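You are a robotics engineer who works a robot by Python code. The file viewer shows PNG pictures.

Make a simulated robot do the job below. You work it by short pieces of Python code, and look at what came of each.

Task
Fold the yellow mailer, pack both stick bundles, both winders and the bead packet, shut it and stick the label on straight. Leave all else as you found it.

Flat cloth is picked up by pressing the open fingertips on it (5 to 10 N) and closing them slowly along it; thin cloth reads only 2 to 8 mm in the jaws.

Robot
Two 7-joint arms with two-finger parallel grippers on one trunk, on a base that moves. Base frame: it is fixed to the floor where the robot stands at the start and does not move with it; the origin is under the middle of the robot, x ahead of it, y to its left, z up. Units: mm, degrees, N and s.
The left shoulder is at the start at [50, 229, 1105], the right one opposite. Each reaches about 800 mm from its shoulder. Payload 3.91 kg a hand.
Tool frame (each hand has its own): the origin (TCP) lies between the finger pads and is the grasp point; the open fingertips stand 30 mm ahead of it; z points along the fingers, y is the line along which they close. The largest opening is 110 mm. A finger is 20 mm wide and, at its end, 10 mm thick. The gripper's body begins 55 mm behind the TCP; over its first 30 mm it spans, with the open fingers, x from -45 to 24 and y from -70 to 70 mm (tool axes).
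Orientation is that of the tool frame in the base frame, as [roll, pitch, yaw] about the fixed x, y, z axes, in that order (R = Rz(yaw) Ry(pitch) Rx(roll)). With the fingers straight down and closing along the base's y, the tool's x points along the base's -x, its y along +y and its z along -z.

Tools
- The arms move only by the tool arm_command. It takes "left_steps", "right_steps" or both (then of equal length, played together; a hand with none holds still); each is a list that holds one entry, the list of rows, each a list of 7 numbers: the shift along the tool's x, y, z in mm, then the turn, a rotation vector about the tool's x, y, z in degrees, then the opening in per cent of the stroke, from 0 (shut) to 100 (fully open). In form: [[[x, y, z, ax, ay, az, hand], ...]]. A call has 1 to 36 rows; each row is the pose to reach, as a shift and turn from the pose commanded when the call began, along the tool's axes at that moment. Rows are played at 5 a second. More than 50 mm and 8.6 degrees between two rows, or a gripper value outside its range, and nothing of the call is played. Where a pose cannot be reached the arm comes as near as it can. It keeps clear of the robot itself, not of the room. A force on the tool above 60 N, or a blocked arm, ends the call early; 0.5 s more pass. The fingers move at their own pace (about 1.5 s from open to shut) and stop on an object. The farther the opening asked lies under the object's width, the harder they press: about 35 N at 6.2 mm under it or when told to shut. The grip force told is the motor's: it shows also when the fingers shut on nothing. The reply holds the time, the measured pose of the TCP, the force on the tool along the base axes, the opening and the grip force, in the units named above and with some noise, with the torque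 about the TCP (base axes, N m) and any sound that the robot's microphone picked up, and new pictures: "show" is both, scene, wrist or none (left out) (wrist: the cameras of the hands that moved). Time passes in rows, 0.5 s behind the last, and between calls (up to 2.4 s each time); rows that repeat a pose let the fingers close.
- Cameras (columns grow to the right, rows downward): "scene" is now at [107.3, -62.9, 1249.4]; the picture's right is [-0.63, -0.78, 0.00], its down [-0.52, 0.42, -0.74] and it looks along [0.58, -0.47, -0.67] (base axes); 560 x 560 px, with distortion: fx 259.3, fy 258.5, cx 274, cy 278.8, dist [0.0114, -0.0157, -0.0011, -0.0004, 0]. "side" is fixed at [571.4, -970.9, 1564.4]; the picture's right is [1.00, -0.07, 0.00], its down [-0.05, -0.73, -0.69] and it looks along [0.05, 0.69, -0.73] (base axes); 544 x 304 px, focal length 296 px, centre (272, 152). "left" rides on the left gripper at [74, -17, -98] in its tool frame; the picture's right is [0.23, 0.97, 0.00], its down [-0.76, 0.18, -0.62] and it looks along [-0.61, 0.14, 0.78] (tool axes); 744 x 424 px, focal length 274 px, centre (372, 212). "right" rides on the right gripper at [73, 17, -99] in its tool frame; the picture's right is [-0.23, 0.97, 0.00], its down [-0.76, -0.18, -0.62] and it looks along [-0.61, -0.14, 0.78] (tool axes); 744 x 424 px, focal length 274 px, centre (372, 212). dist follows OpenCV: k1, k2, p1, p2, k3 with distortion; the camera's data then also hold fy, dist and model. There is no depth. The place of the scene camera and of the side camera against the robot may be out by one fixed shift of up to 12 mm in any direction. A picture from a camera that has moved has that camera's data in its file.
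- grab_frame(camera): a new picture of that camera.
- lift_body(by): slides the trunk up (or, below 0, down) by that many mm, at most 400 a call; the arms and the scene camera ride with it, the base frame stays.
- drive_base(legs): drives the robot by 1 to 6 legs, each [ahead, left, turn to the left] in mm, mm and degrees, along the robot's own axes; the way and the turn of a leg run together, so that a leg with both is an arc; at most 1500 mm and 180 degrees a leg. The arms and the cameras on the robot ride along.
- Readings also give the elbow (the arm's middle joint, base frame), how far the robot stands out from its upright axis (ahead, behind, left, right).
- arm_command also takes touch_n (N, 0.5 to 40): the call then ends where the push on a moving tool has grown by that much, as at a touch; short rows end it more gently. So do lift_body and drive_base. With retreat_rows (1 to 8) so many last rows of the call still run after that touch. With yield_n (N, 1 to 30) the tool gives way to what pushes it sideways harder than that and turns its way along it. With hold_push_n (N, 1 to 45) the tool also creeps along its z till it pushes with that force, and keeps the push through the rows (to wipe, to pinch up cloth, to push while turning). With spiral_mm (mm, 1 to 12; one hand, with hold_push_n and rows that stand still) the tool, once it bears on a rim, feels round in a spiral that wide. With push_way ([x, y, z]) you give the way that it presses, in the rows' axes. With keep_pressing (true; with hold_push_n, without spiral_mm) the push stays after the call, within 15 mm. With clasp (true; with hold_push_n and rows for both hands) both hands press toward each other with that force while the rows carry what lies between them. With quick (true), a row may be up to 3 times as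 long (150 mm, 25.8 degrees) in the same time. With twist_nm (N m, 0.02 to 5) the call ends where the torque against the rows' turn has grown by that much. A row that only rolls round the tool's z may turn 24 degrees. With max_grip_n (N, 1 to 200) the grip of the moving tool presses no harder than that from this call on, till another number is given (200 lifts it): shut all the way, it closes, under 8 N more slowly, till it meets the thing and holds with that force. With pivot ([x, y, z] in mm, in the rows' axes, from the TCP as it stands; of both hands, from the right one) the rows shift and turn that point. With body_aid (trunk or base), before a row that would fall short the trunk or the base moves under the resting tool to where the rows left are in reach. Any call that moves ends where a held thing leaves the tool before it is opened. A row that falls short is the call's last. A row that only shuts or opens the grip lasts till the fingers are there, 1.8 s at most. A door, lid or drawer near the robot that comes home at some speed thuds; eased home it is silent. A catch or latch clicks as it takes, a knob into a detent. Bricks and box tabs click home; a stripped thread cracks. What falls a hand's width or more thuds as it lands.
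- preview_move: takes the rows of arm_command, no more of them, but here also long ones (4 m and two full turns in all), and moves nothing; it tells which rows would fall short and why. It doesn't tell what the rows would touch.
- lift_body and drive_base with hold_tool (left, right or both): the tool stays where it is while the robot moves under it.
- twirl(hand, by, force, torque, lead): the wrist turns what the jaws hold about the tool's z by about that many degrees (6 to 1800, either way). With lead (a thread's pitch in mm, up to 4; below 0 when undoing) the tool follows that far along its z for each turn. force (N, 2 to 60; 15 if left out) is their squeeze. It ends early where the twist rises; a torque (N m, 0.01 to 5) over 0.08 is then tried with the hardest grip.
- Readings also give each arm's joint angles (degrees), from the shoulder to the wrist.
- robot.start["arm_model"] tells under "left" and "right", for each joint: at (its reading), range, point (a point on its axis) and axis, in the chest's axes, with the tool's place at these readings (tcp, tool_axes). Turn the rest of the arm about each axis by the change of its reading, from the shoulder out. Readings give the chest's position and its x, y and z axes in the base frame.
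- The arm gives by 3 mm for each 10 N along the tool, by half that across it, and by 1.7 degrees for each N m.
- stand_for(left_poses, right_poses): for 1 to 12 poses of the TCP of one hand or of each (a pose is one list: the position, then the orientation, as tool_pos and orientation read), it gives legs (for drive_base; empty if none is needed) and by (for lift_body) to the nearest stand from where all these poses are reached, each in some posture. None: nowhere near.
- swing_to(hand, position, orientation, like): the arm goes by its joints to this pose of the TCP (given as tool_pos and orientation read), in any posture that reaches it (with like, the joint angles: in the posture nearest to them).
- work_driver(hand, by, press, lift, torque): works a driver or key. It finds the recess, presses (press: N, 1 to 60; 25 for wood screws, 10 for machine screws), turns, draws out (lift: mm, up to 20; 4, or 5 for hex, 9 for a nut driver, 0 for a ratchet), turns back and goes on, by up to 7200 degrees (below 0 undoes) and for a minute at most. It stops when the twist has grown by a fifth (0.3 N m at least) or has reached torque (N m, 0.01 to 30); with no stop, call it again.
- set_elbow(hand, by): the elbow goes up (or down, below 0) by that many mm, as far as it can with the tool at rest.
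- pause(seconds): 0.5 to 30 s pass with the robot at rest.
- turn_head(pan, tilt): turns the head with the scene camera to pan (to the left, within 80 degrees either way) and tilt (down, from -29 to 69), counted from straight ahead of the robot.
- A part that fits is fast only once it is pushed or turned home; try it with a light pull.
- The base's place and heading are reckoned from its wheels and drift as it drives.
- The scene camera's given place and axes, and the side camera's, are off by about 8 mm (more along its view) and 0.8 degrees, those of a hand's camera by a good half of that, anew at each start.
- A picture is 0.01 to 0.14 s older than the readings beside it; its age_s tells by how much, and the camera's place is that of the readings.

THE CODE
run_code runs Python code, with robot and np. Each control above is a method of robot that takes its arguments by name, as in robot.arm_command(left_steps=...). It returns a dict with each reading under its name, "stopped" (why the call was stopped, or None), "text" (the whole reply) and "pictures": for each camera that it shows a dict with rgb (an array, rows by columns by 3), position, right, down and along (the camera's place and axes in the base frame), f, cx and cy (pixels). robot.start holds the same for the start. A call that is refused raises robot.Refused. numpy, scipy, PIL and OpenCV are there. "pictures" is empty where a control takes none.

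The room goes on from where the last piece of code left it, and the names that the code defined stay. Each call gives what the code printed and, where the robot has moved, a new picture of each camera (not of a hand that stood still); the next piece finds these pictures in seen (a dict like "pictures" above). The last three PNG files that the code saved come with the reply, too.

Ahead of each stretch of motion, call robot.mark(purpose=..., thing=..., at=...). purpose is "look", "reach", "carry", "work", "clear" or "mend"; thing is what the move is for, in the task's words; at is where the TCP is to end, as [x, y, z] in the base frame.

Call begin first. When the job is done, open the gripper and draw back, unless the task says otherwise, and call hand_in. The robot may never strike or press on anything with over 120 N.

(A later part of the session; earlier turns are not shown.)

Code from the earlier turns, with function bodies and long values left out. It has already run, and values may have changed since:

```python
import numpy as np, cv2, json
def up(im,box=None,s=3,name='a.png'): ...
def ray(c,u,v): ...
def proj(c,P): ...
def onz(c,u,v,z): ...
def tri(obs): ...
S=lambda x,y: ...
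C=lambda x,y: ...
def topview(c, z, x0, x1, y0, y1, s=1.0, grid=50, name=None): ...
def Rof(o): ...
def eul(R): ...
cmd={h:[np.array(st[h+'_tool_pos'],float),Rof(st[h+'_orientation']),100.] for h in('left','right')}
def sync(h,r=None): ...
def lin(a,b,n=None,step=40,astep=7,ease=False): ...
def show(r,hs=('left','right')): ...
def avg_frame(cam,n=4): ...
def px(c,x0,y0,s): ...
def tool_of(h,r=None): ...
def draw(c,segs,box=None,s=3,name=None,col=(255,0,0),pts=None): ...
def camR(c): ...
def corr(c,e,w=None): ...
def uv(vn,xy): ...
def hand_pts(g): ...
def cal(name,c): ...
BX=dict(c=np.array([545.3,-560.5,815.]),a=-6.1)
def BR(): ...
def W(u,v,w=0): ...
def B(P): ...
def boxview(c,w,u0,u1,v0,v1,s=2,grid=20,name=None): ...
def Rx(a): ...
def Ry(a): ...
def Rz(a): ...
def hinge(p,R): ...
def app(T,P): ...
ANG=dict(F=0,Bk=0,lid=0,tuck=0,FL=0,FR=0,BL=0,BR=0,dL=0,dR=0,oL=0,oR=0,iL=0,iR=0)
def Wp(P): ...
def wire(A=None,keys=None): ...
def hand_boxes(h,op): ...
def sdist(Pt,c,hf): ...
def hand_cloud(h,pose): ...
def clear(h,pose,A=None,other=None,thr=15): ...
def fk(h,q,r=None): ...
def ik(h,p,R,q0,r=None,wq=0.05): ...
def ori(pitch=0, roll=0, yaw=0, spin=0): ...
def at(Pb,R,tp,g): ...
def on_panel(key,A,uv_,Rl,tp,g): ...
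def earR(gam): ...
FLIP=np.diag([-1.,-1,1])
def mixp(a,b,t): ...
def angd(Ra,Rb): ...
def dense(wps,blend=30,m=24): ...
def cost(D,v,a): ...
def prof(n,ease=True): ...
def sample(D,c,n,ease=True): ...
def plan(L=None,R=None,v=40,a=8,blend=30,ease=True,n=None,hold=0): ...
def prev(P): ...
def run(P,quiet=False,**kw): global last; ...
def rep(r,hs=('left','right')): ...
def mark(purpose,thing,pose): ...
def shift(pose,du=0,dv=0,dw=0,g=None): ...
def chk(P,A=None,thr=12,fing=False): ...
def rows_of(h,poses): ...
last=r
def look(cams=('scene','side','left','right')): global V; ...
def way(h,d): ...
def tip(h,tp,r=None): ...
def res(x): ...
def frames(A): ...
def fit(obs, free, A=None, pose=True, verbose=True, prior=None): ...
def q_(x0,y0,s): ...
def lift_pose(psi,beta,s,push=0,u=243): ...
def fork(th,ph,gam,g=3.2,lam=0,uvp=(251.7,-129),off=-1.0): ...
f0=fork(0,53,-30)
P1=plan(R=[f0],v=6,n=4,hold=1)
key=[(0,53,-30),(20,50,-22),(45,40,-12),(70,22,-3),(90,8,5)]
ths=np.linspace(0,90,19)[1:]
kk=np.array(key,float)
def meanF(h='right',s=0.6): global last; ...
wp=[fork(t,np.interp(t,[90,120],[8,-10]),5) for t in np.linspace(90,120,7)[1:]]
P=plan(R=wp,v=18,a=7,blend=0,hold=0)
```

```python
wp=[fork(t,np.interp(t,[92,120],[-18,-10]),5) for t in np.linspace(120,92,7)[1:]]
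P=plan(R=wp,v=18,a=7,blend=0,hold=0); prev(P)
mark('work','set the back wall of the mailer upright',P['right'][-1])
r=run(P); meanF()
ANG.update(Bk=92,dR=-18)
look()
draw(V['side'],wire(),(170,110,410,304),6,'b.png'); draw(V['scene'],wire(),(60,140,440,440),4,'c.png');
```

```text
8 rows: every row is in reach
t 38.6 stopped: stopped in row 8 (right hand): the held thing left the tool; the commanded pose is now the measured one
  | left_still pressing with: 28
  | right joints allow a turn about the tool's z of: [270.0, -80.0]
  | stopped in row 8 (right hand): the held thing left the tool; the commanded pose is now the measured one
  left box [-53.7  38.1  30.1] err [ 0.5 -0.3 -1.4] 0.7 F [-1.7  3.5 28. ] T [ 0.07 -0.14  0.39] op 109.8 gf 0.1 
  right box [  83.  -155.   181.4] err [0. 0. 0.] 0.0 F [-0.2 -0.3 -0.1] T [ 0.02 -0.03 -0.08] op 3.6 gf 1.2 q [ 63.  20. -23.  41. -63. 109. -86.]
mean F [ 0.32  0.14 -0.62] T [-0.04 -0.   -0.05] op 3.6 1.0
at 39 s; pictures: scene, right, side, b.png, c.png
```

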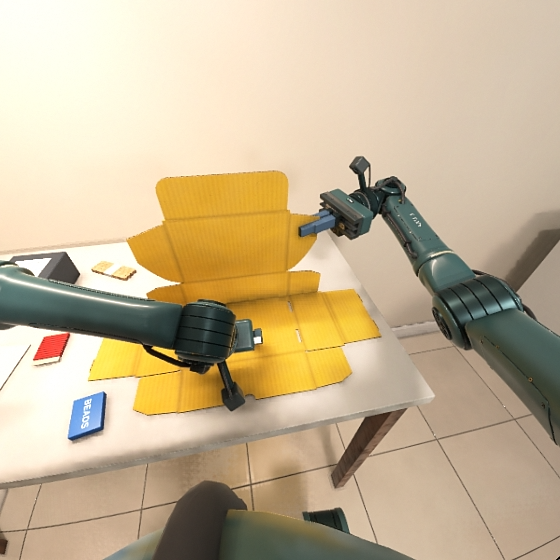

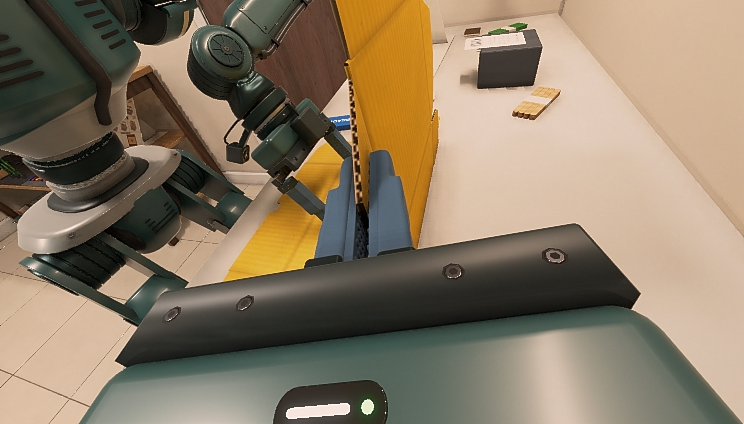

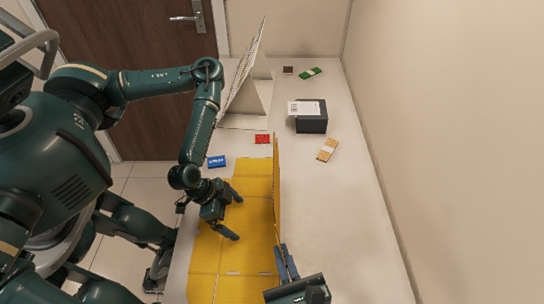

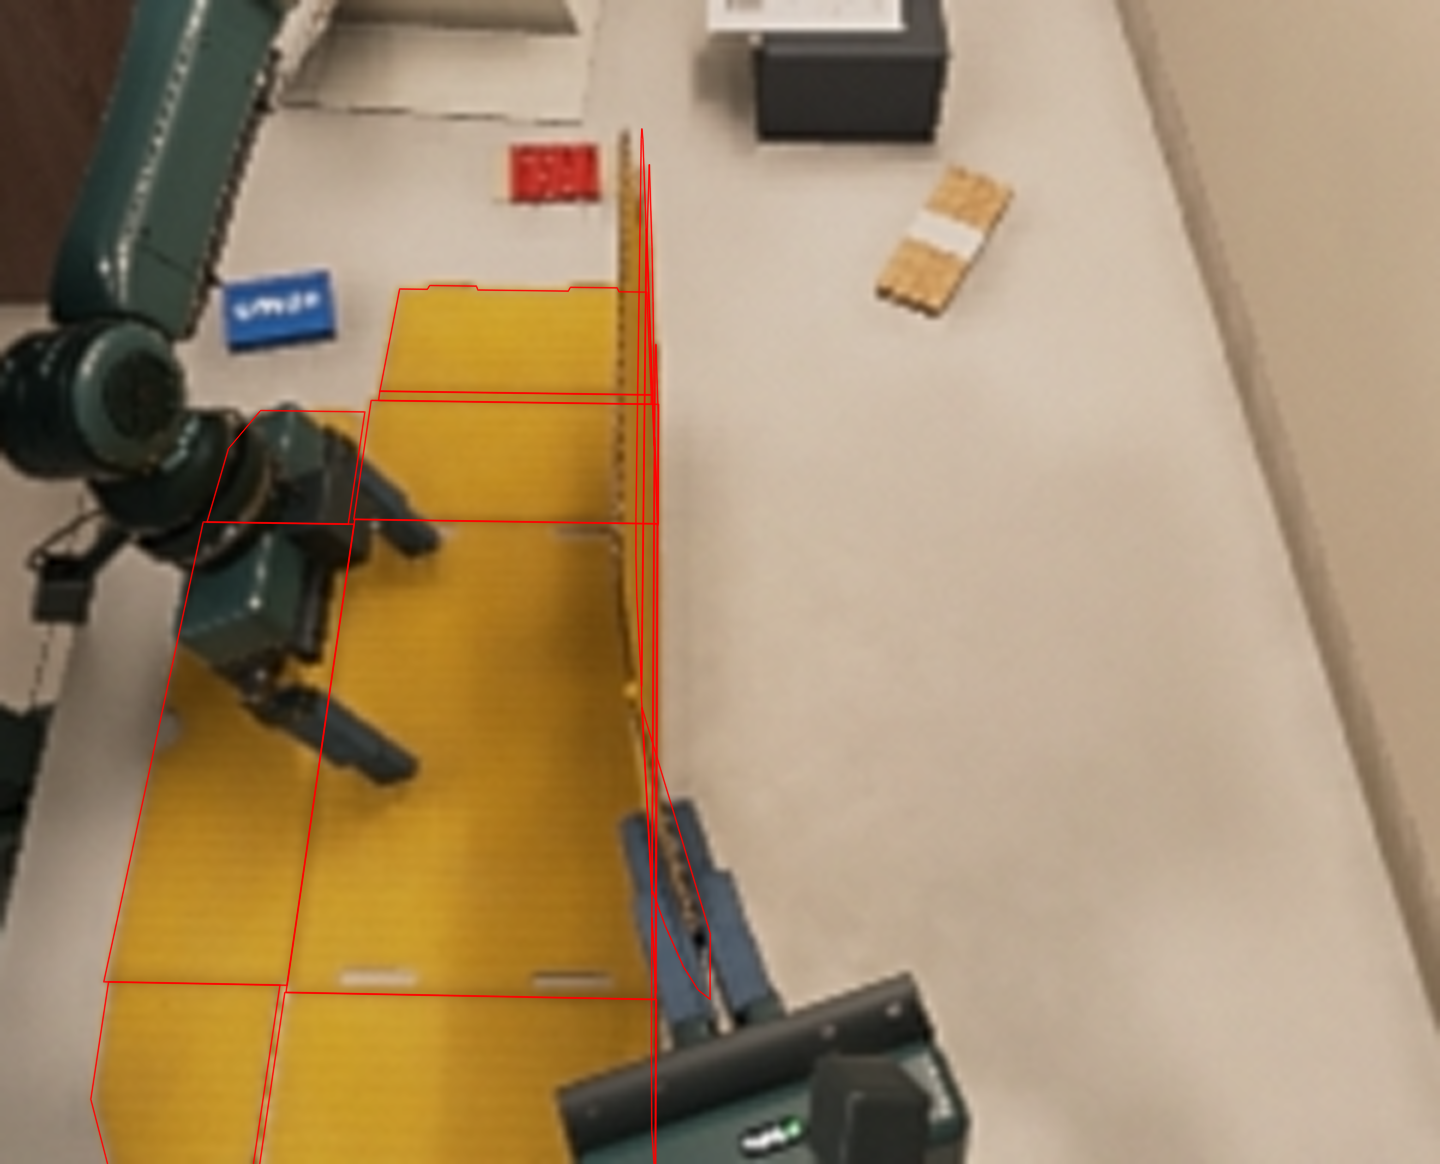

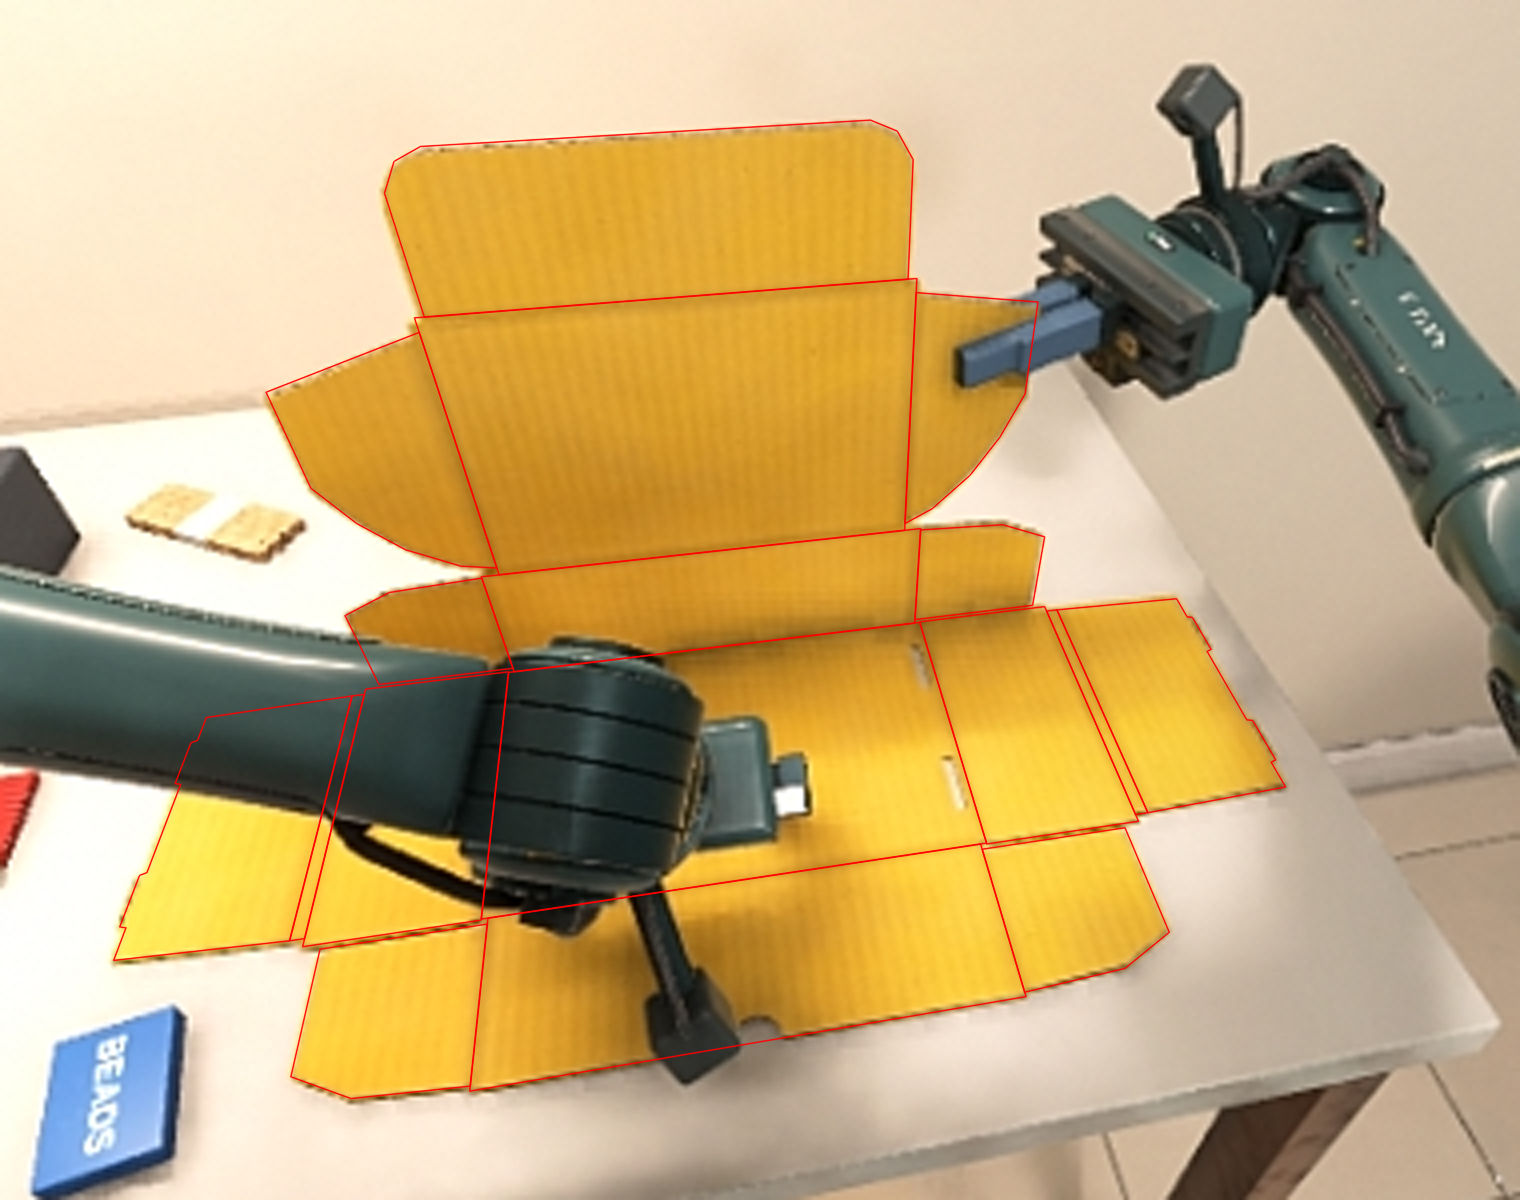

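```python
kk=np.array([(0,-18,5),(-10,-15,0),(-25,-10,-8),(-42,-6,-16)],float)
wp=[fork(90,p,g,g=2.3,lam=l) for l,p,g in [(l,np.interp(-l,-kk[:,0],kk[:,1]),np.interp(-l,-kk[:,0],kk[:,2])) for l in np.linspace(0,-42,8)[1:]]]
P=plan(R=wp,v=18,a=7,blend=0); prev(P)
chk(P,lambda t:dict(Bk=90,lid=-42*t,dR=-18+12*t))
q=last['right_joint angles']
for p in P['right'][::2]:
    q,e=ik('right',p[0],p[1],q); print(q.round(),round(e,1))
```

```text
10 rows: every row is in reach
  row 8 right ['wr/table 9']
  row 9 right ['wr/table 6']
[ 64.  19. -23.  37. -63. 110. -85.] 0.0
[ 71.  15. -24.  16. -63. 113. -85.] 0.2
[ 72.  13. -21.   8. -60. 111. -79.] 0.8
[ 63.  15. -17.  19. -56. 102. -64.] 0.2
[ 56.  16. -15.  30. -53.  93. -52.] 0.1
at 39 s; pictures: scene, side
```

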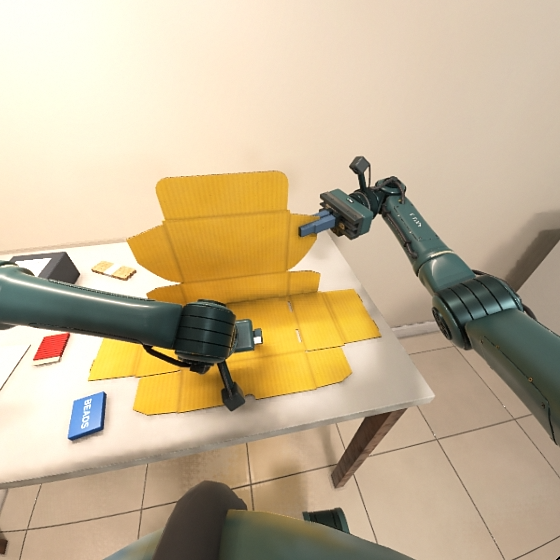

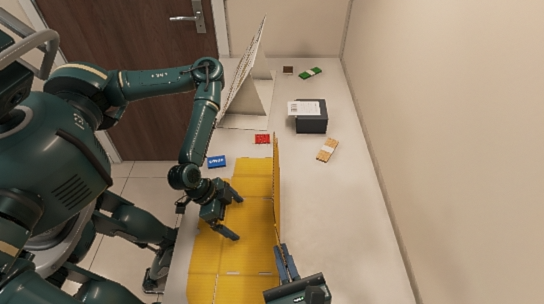

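```python
kk=np.array([(0,-18,5),(-8,-6,2),(-20,4,-4),(-42,10,-12)],float)
def lidpose(l,g=2.3): return fork(90,np.interp(-l,-kk[:,0],kk[:,1]),np.interp(-l,-kk[:,0],kk[:,2]),g=g,lam=l)
wp=[lidpose(l) for l in np.linspace(0,-42,10)[1:]]
P=plan(R=wp,v=18,a=7.5,blend=0); t=prev(P)
chk(P,lambda t:dict(Bk=90,lid=-42*t,dR=8))
q=last['right_joint angles']
for p in P['right'][::2]:
    q,e=ik('right',p[0],p[1],q); print(q.round(),round(e,1))
mark('work','lean the mailer lid back',P['right'][-1])
r=run(P); meanF()
ANG.update(Bk=90,dR=10,lid=-42)
look()
draw(V['side'],wire(),(170,110,410,304),6,'b.png'); draw(V['scene'],wire(),(60,140,440,440),4,'c.png');
```

```text
10 rows: every row is in reach
[ 62.  20. -23.  41. -62. 108. -84.] 0.0
[ 58.  22. -20.  46. -60. 100. -73.] 0.0
[ 50.  24. -17.  56. -59.  88. -61.] 0.0
[ 47.  24. -17.  59. -59.  80. -50.] 0.0
[ 45.  25. -18.  61. -60.  73. -39.] 0.0
t 41.3 stopped: stopped in row 9 (right hand): the held thing left the tool; the commanded pose is now the measured one
  | left_still pressing with: 28
  | right joints allow a turn about the tool's z of: [240.0, -120.0]
  | stopped in row 9 (right hand): the held thing left the tool; the commanded pose is now the measured one
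  left box [-53.7  38.1  30.1] err [ 0.5 -0.3 -1.4] 0.7 F [-0.4  5.2 28. ] T [ 0.11 -0.15  0.4 ] op 109.8 gf 0.1 
  right box [ 124. -158.  162.] err [0. 0. 0.] 0.0 F [-1.  -0.6 -0.4] T [-0.13 -0.08  0.03] op 5.1 gf 5.7 q [ 48.  25. -18.  59. -59.  78. -48.]
mean F [ 1.26 -0.61  0.2 ] T [-0.36 -0.46 -0.07] op 2.9 30.7
at 42 s; pictures: scene, right, side, b.png, c.png
```

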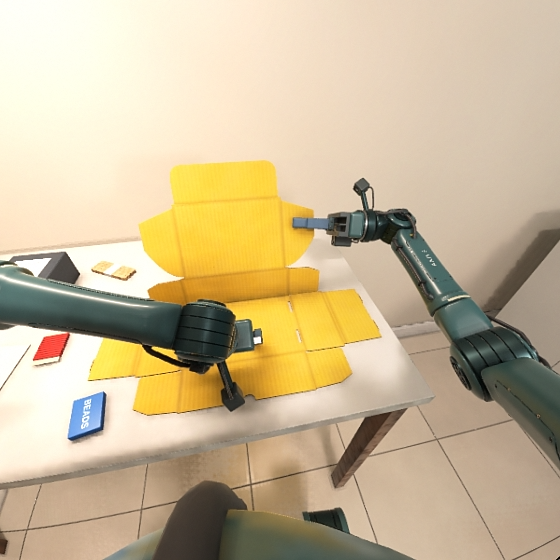

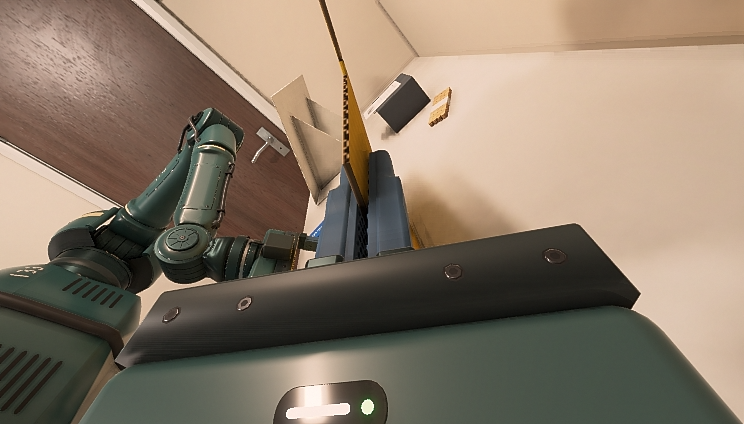

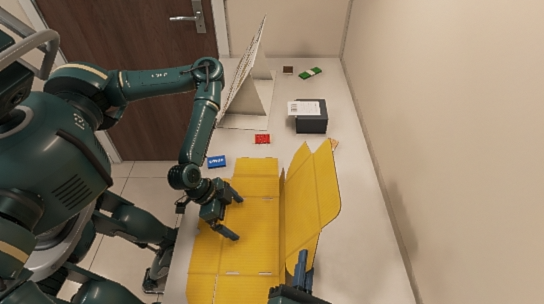

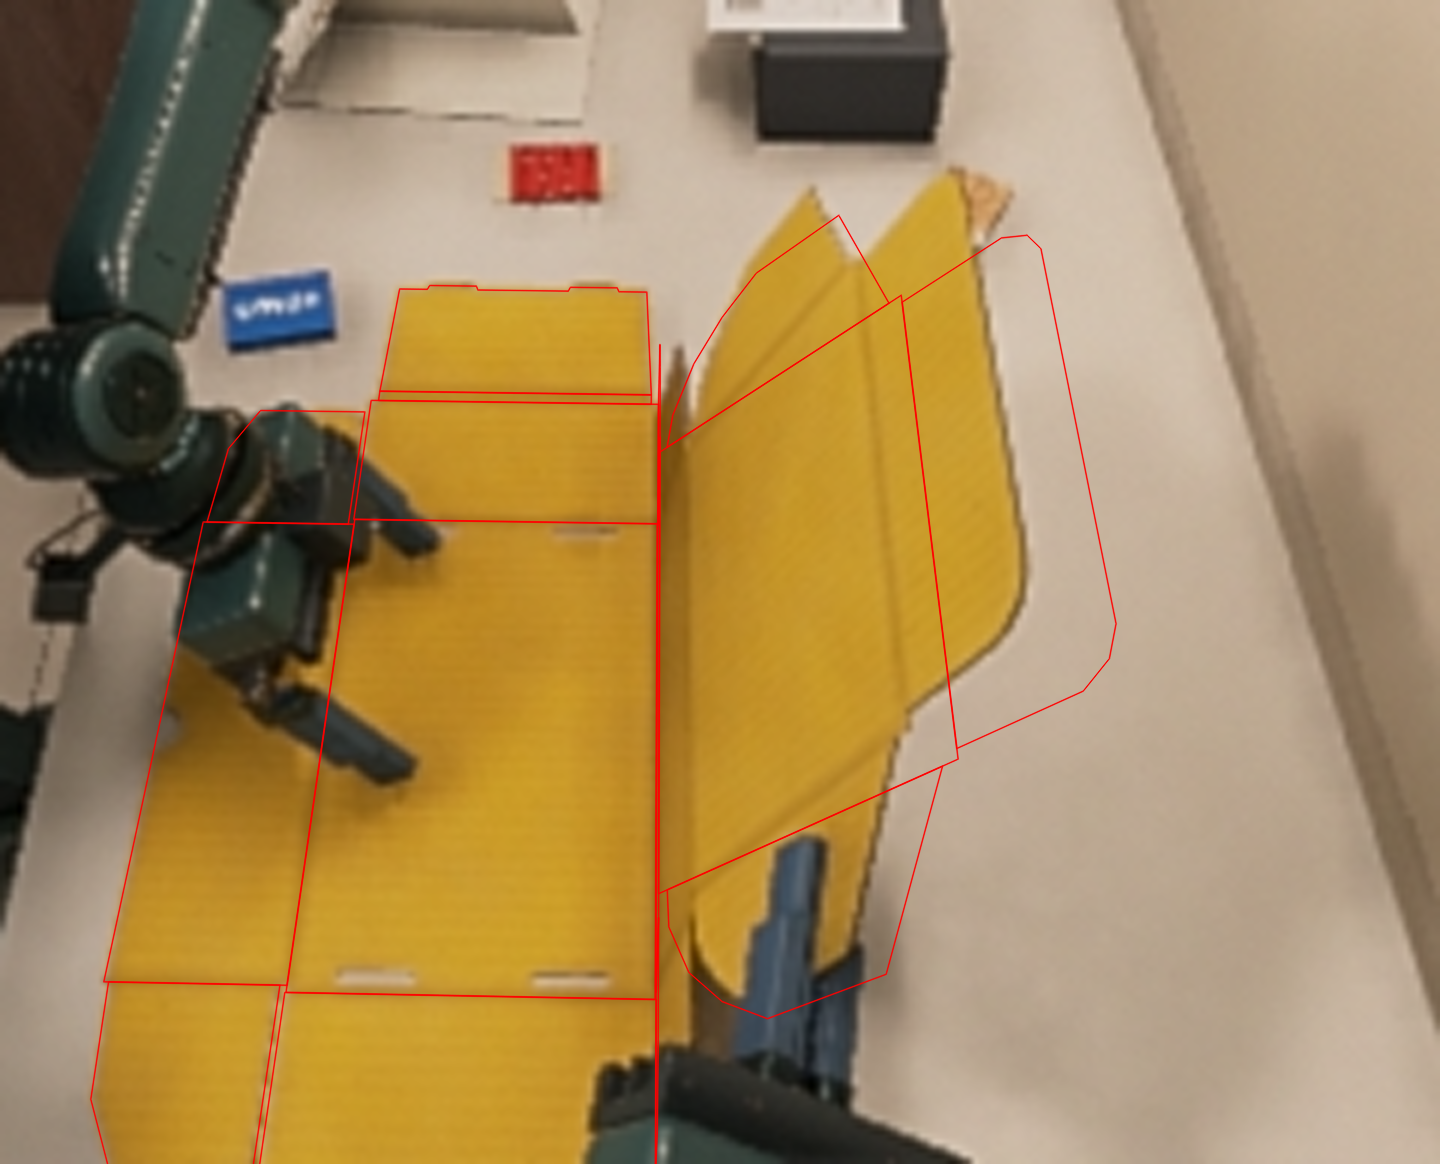

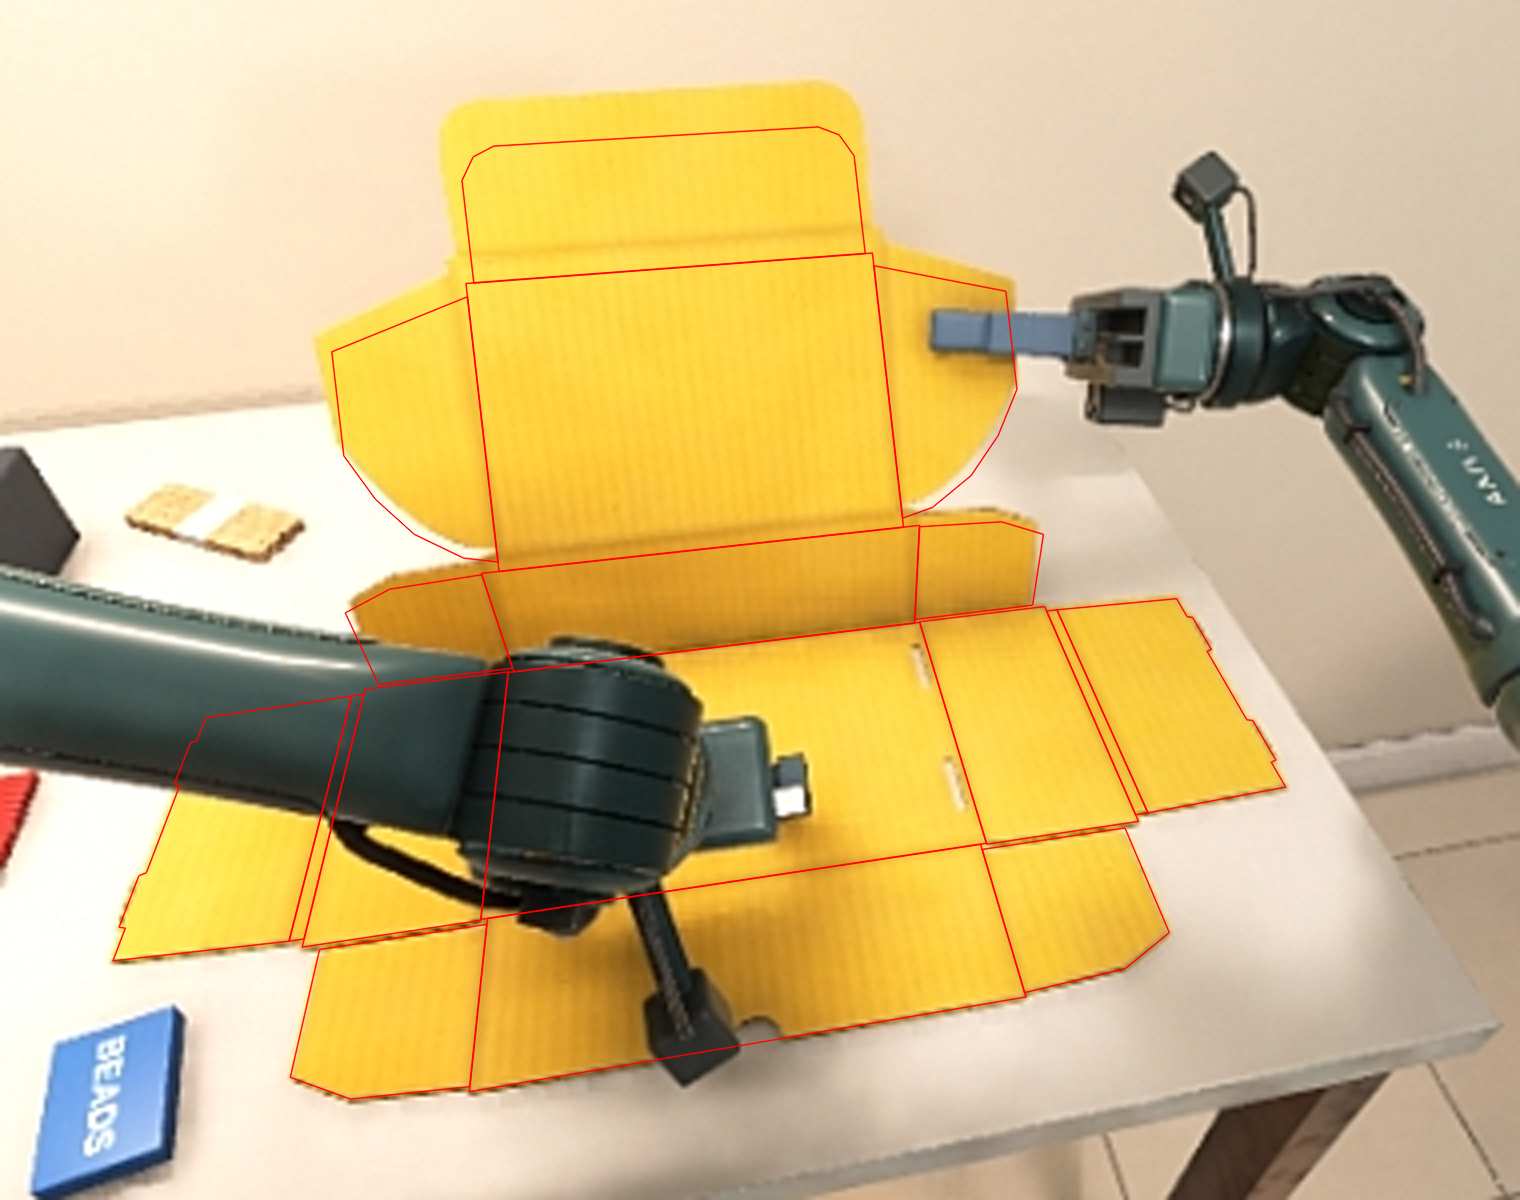

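```python
qs=q_(170,110,6); qc=q_(60,140,4); S_=V['side']; C_=V['scene']
obs=[(S_,'dL',(271.5,175),qs(812,186)),(S_,'lid',(301,106.3),qs(858,254)),(S_,'lid',(301,-106.3),qs(910,720)),(S_,'BL',(134.7,187),qs(679,347)),(S_,'Bk',(151,-115),qs(694,905)),
(C_,'dL',(271.5,175),qc(313,335)),(C_,'lid',(301,106.3),qc(446,261)),(C_,'lid',(301,-106.3),qc(882,228)),(C_,'dR',(271.5,-175),qc(1015,281)),(C_,'BR',(134.7,-187),qc(1038,521)),(C_,'iL',(-70,275.3),qc(114,963)),(C_,'iR',(-70,-275.3),qc(1285,786)),(S_,'iL',(70,275.3),qs(646,289))]
fit(obs,['Bk','lid','dR','dL'])
print(last['text'])
```

```text
shift [0.2 0.1] turn 0.22 {'Bk': np.float64(79.6), 'lid': np.float64(-15.7), 'dR': np.float64(24.8), 'dL': np.float64(-0.8)} res [0.1 0.5 0.7 0.4 2.  0.1 0.4 1.  0.6 0.4 0.5 0.3 0.3]
time: 41.9
left_tool_pos: [493.2, -519.1, 853.0]
left_orientation: [180.0, 31.1, 174.5]
left_wrist_force: [-1.7, 3.6, 29.2]
left_mean force: [-1.36, 4.24, 28.64]
left_still pressing with: 28
left_ft_torque: [0.11, -0.14, 0.29]
left_opening: 109.8
left_gripper_force: 0.1
left_joint angles: [91.6, 19.0, -109.6, 116.9, -128.7, 79.3, -73.4]
left_elbow: [446.2, -230.8, 1110.0]
right_tool_pos: [653.9, -730.5, 986.0]
right_orientation: [-85.0, -60.3, -19.9]
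right_wrist_force: [1.9, -1.1, 0.0]
right_mean force: [1.2, -0.72, 0.2]
right_ft_torque: [-0.4, -0.43, -0.07]
right_opening: 2.9
right_gripper_force: 30.7
right_joint angles: [47.6, 24.7, -18.3, 58.9, -59.3, 78.0, -48.5]
right_elbow: [309.1, -881.1, 930.4]
trunk travel left (down, up): [-328.0, 175.0]
robot x, y, heading: [75.1, -506.5, -5.5]
stands out: [656.0, 295.0, 373.0, 418.0]
chest position: [69.5, -506.1, 1107.1]
chest axes: [[0.9955, -0.0952, 0.0016], [0.0952, 0.9955, 0.0], [-0.0016, 0.0002, 1.0]]
head pan, tilt: [-9.9, 42.0]
at 42 s; pictures: none, as the robot has not moved
```

```python
BX['a']+=0.2
Re=ori(0,50,0,-90); print(BR().T@Re)
TIPC=np.array([(a,b,30) for a in(-10,10) for b in(-10,10)]+[(a,b,4) for a in(-10,10) for b in(-16,16)],float)
def push_pose(key,A,uvp,R,g=0,gap=0,side=-1):
    T=frames({**ANG,**A})[key]; Pp=W(*app(T,(*uvp,0))[0]); n=BR()@T[:3,2]*side   # n: toward the finger
    sup=max((-(TIPC-[0,0,30])@R.T)@n)
    return (Pp+n*(sup+gap+(3 if side<0 else 0))-R@np.array([0,0,30.]),R,g)
ANG.update(Bk=89,lid=4,dR=10)
e0=push_pose('BR',dict(BR=0),(104,-165),Re,gap=9)
wp=[fork(85,8,-4,g=10,lam=-8),fork(89,8,0,g=26,lam=3),fork(89,8,8,g=26,lam=3,uvp=(245,-200)),at((100,-212,95),ori(0,62,0,-90),(0,0,30),0),e0]
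P=plan(R=wp,v=30,a=7.5,blend=25); t=prev(P)
chk(P,fing=True)
```

```text
[[-0.    1.   -0.  ]
 [ 0.64  0.    0.77]
 [ 0.77  0.   -0.64]]
14 rows: every row is in reach
  row 3 right ['f-1/dR 3', 'g-1/dR -2']
  row 4 right ['f-1/dR 3', 'g-1/dR 2']
at 42 s; pictures: scene, side
```

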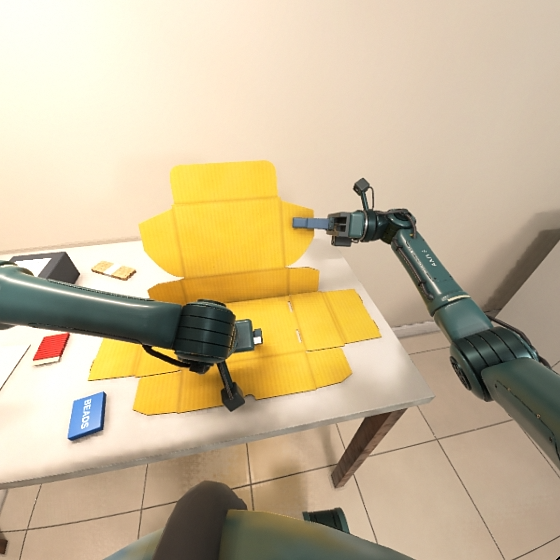

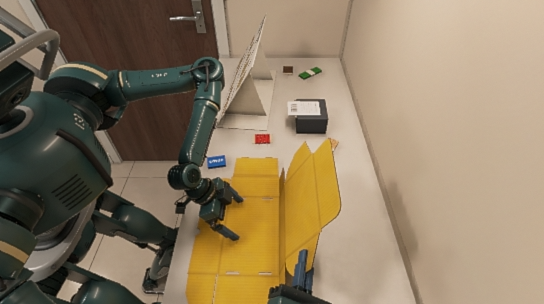

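```python
P=plan(R=wp[:2],v=25,a=7.5,blend=25)
mark('clear','mailer lid flap',P['right'][-1])
r=run(P)
look()
draw(V['side'],wire(),(230,110,330,304),8,'b.png'); draw(V['scene'],wire(),(60,140,440,440),4,'c.png'); draw(V['right'],wire(),(200,0,560,280),4,'a.png');
```

```text
t 44.1 stopped: None
  | left_still pressing with: 28
  | right joints allow a turn about the tool's z of: [300.0, -100.0]
  left box [-53.8  38.2  30.1] err [ 0.3 -0.4 -1.4] 0.6 F [-2.1  3.5 28.5] T [ 0.06 -0.14  0.25] op 109.8 gf 0.0 
  right box [  68.1 -159.2  176.9] err [ 0.1 -0.5  2. ] 0.6 F [1.2 0.1 0. ] T [ 0.01  0.02 -0.05] op 28.3 gf 0.1 q [ 39.  29. -14.  76. -61.  78. -71.]
at 44 s; pictures: scene, right, side, b.png, c.png, a.png
```

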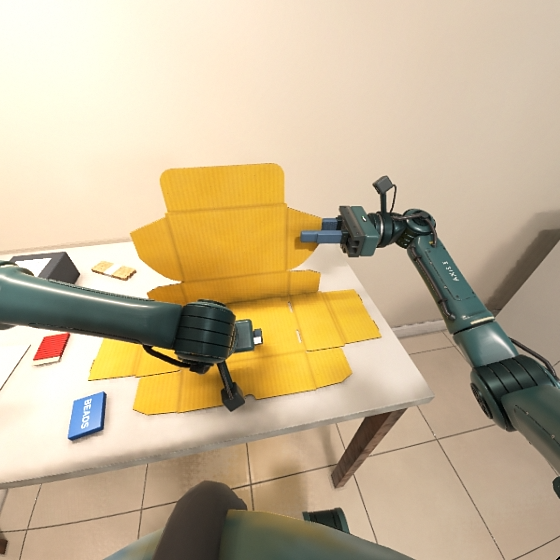

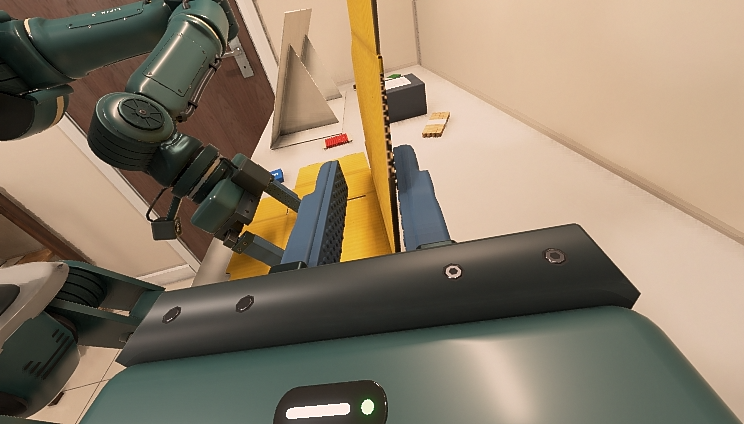

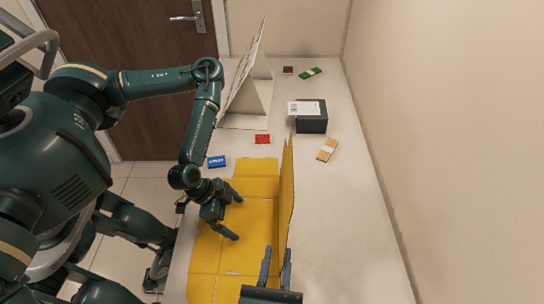

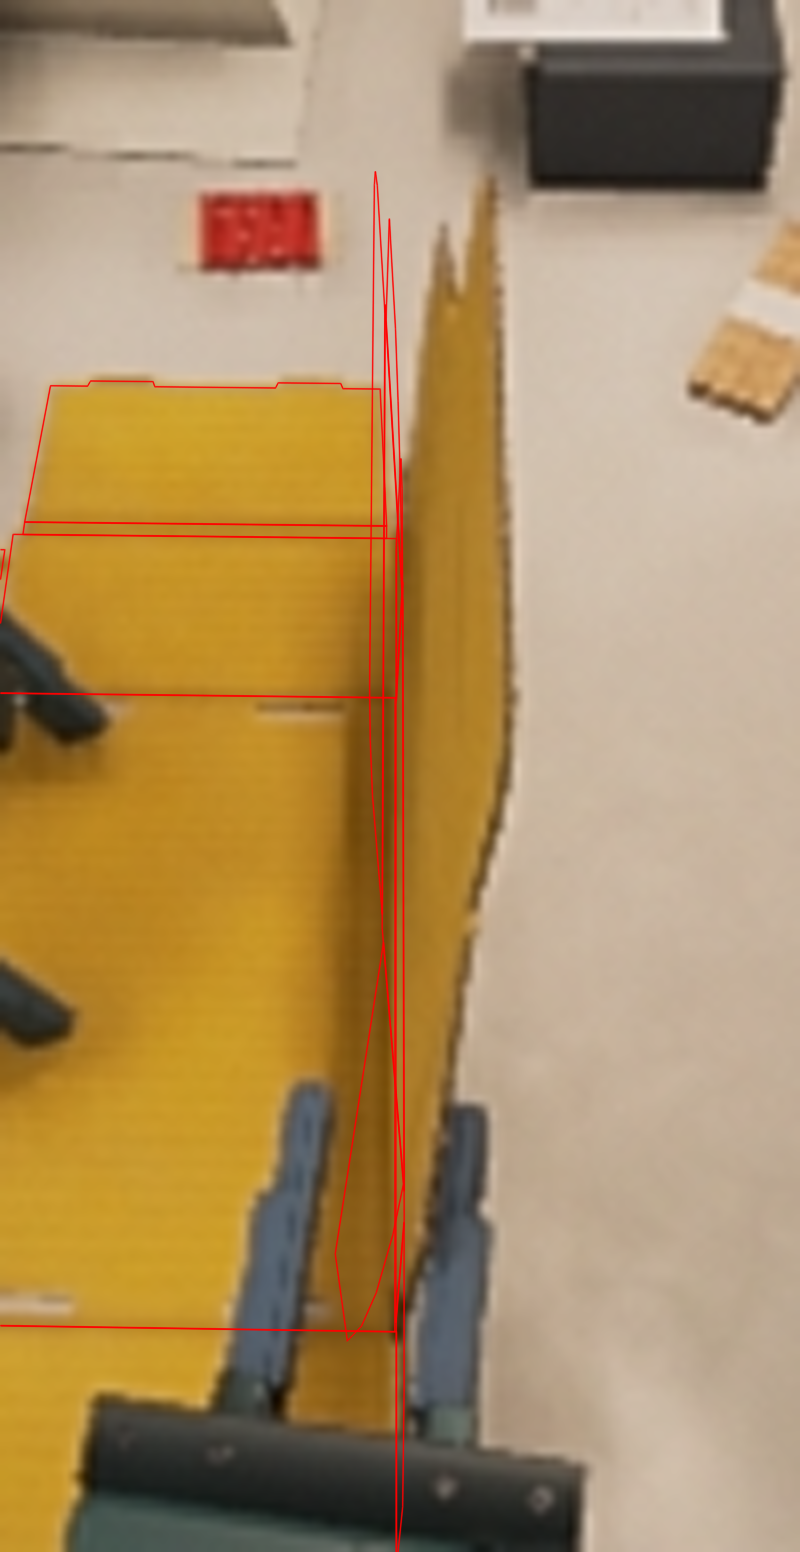

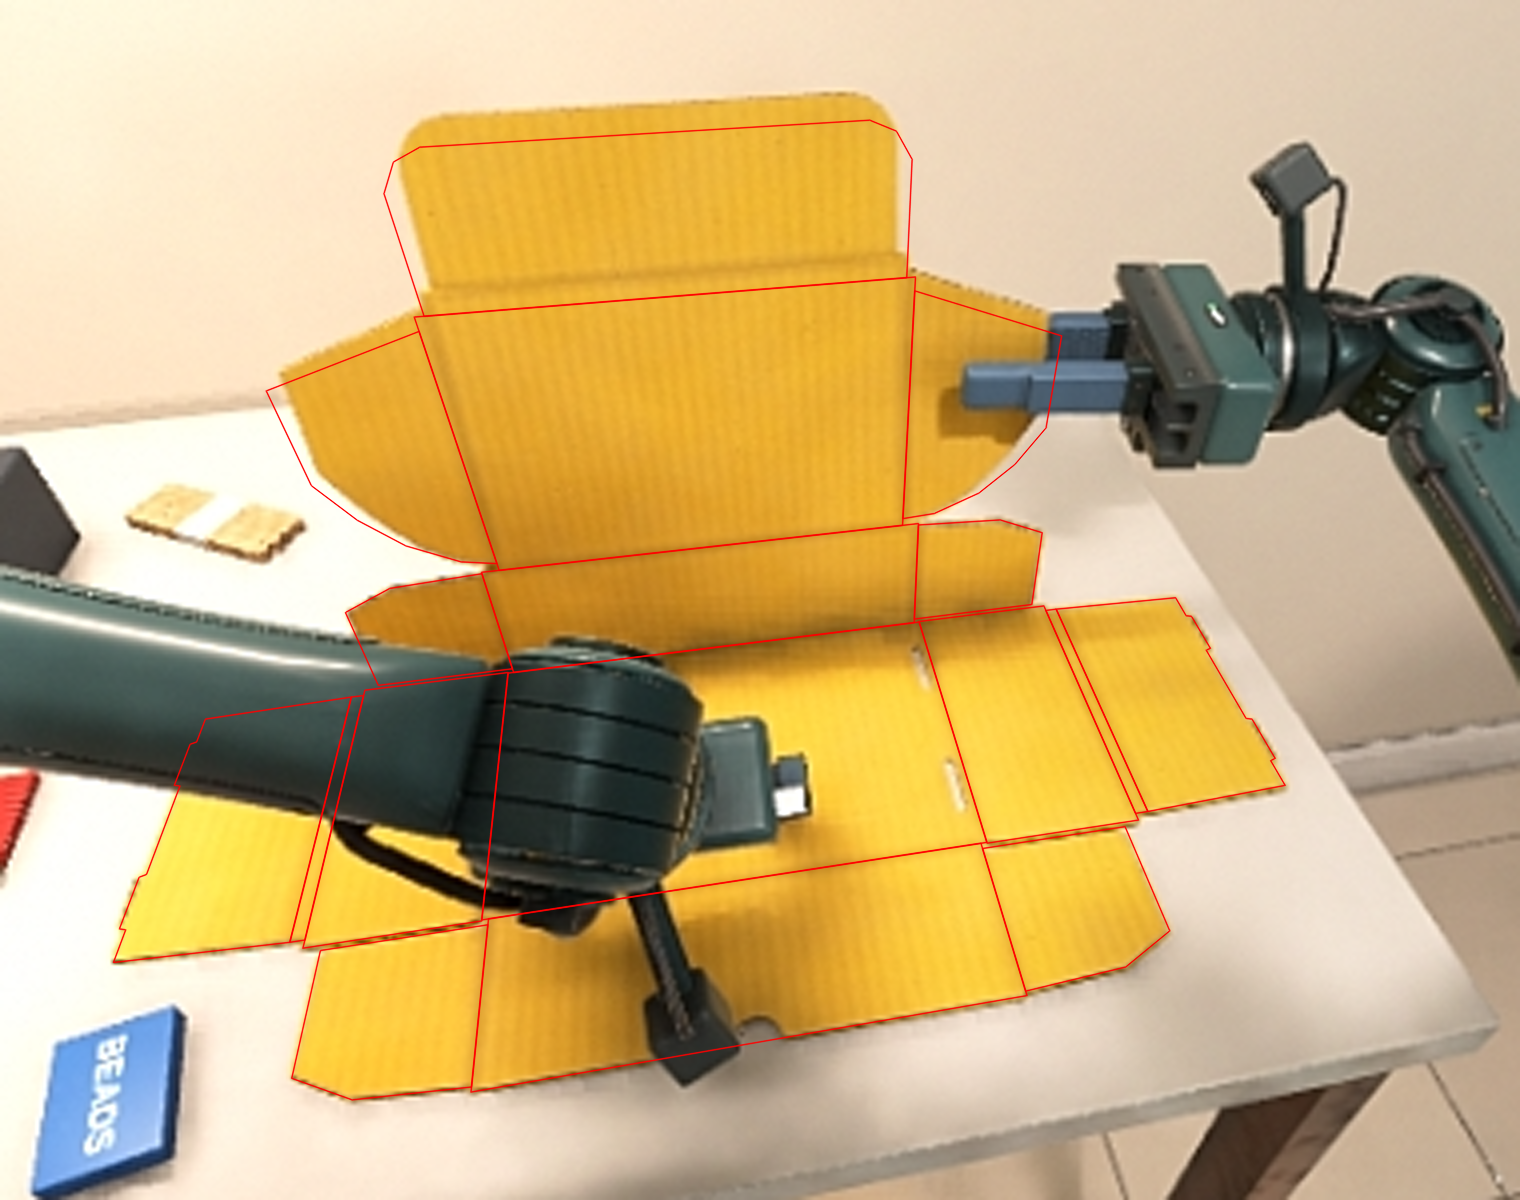

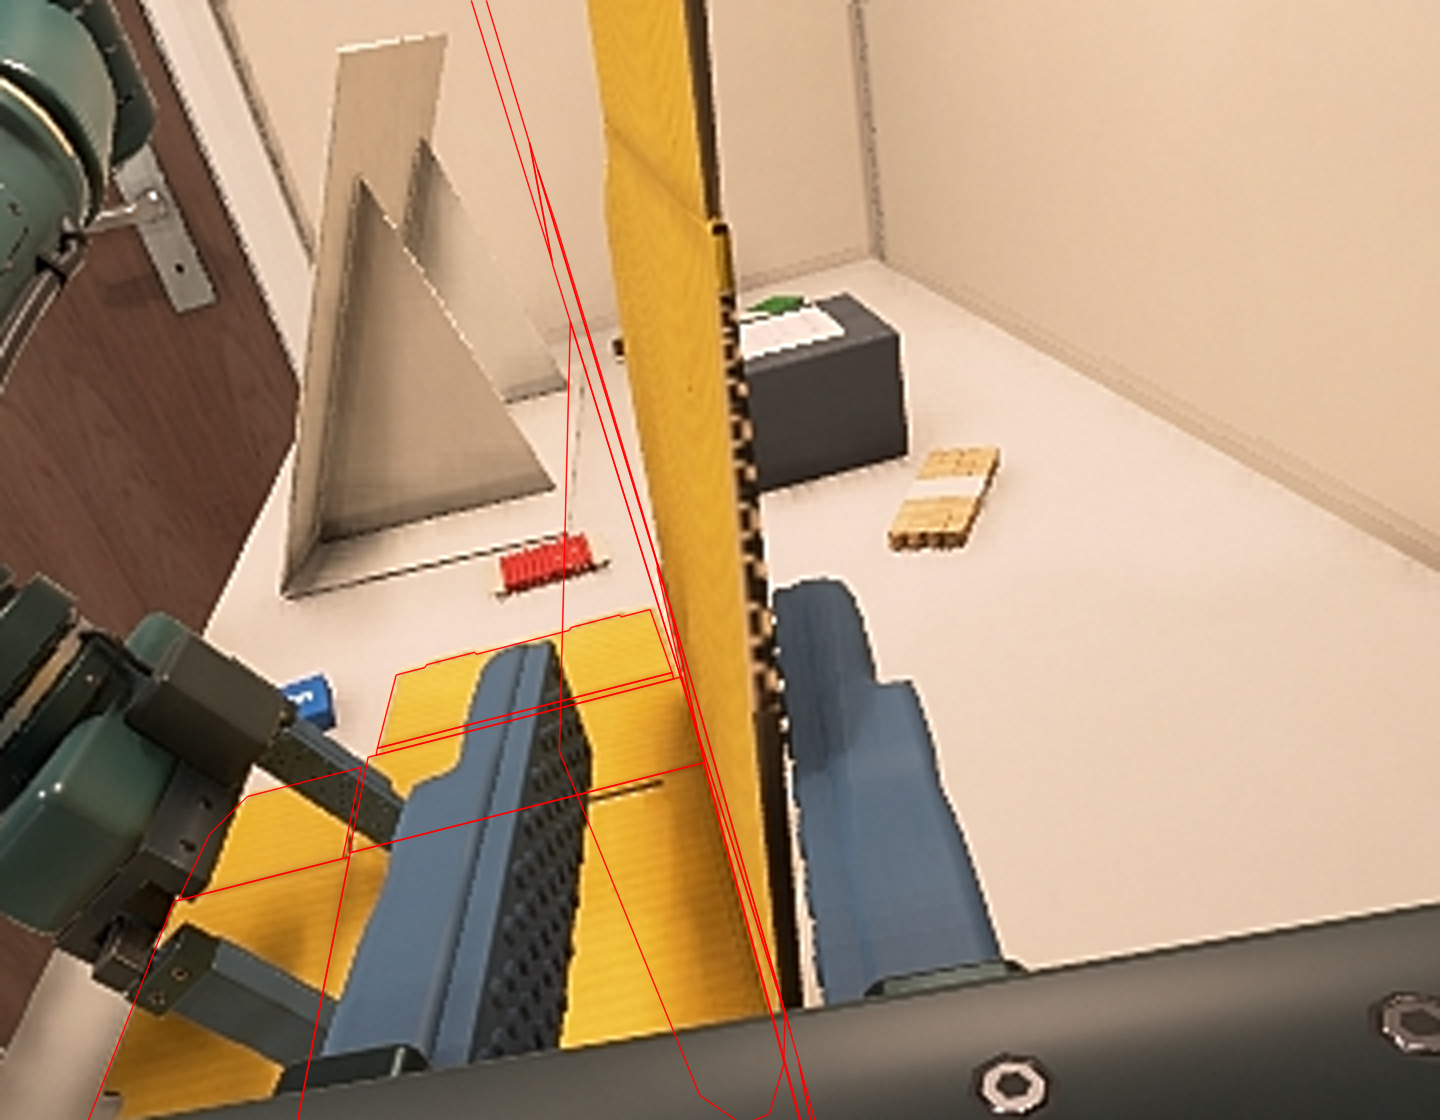

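```python
meanF(s=1.5)
qs=q_(230,110,8); qc=q_(60,140,4); S_=V['side']; C_=V['scene']
obs=[(S_,'dL',(271.5,175),qs(444,222)),(S_,'lid',(301,106.3),qs(460,300)),(S_,'lid',(301,-106.3),qs(474,920)),(S_,'BL',(134.7,187),qs(405,460)),(S_,'Bk',(151,-115),qs(400,1330)),
(C_,'dL',(271.5,175),qc(279,374)),(C_,'lid',(301,106.3),qc(421,292)),(C_,'lid',(301,-106.3),qc(908,255)),(C_,'dR',(271.5,-175),qc(1048,313)),(C_,'BR',(134.7,-187),qc(1042,532)),(C_,'iL',(-70,275.3),qc(114,963)),(C_,'iR',(-70,-275.3),qc(1285,786))]
fit(obs,['Bk','lid','dR','dL'])
```

```text
mean F [ 0.6  -0.66  0.32] T [ 0.02 -0.02 -0.07] op 28.3 0.5
shift [-0.2 -0.3] turn -0.06 {'Bk': np.float64(88.8), 'lid': np.float64(-4.4), 'dR': np.float64(8.6), 'dL': np.float64(0.5)} res [ 0.3  0.8  1.5  0.5 13.5  1.2  0.3  0.6  0.5  0.2  0.2  0.2]
at 46 s; pictures: scene, side
```

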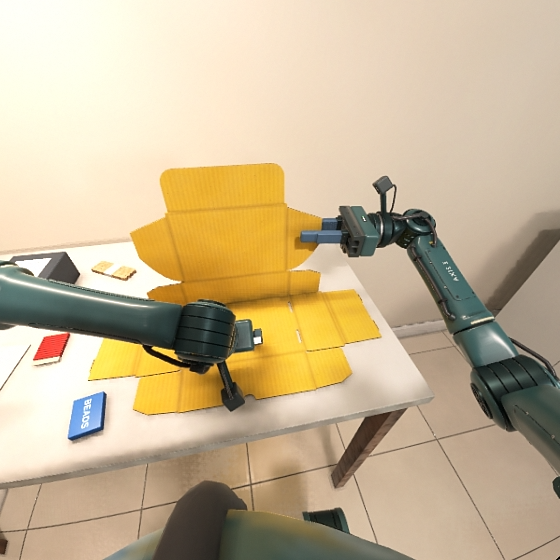

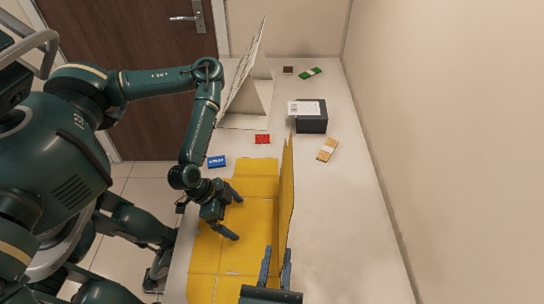

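```python
ANG.update(Bk=85,lid=-6,dR=7)
e0=push_pose('BR',dict(BR=0,Bk=82),(104,-165),Re,gap=7)
wp=[fork(86,8,8,g=26,lam=-4,uvp=(245,-200)),at((104,-212,95),ori(0,62,0,-90),(0,0,30),0),e0]
P=plan(R=wp,v=32,a=7.5,blend=25); t=prev(P); chk(P,fing=True)
mark('reach','right rear ear of the mailer',e0)
r=run(P)
look()
draw(V['side'],wire(),(230,110,330,304),8,'b.png'); draw(V['scene'],wire(),(60,140,440,440),4,'c.png'); draw(V['right'],wire(),None,2,'a.png');
```

```text
10 rows: every row is in reach
  row 0 right ['f+1/dR -2', 'g+1/dR -5']
  row 1 right ['f+1/dR -4']
  row 9 right ['cam/dR 10']
t 48.0 stopped: None
  | left_still pressing with: 28
  | right joints allow a turn about the tool's z of: [250.0, -90.0]
  left box [-53.8  38.2  30.1] err [ 0.3 -0.4 -1.4] 0.6 F [-1.4  3.6 27.2] T [ 0.09 -0.2   0.27] op 109.8 gf 0.0 
  right box [ 110.9 -188.3   44.7] err [ 1.6 -0.3  2.3] 0.6 F [-0.4 -0.2  1.4] T [ 0.03 -0.02  0.  ] op 0.0 gf 27.4 q [ 58.  28. -37.  50. -85.  90. -82.]
at 48 s; pictures: scene, right, side, b.png, c.png, a.png
```

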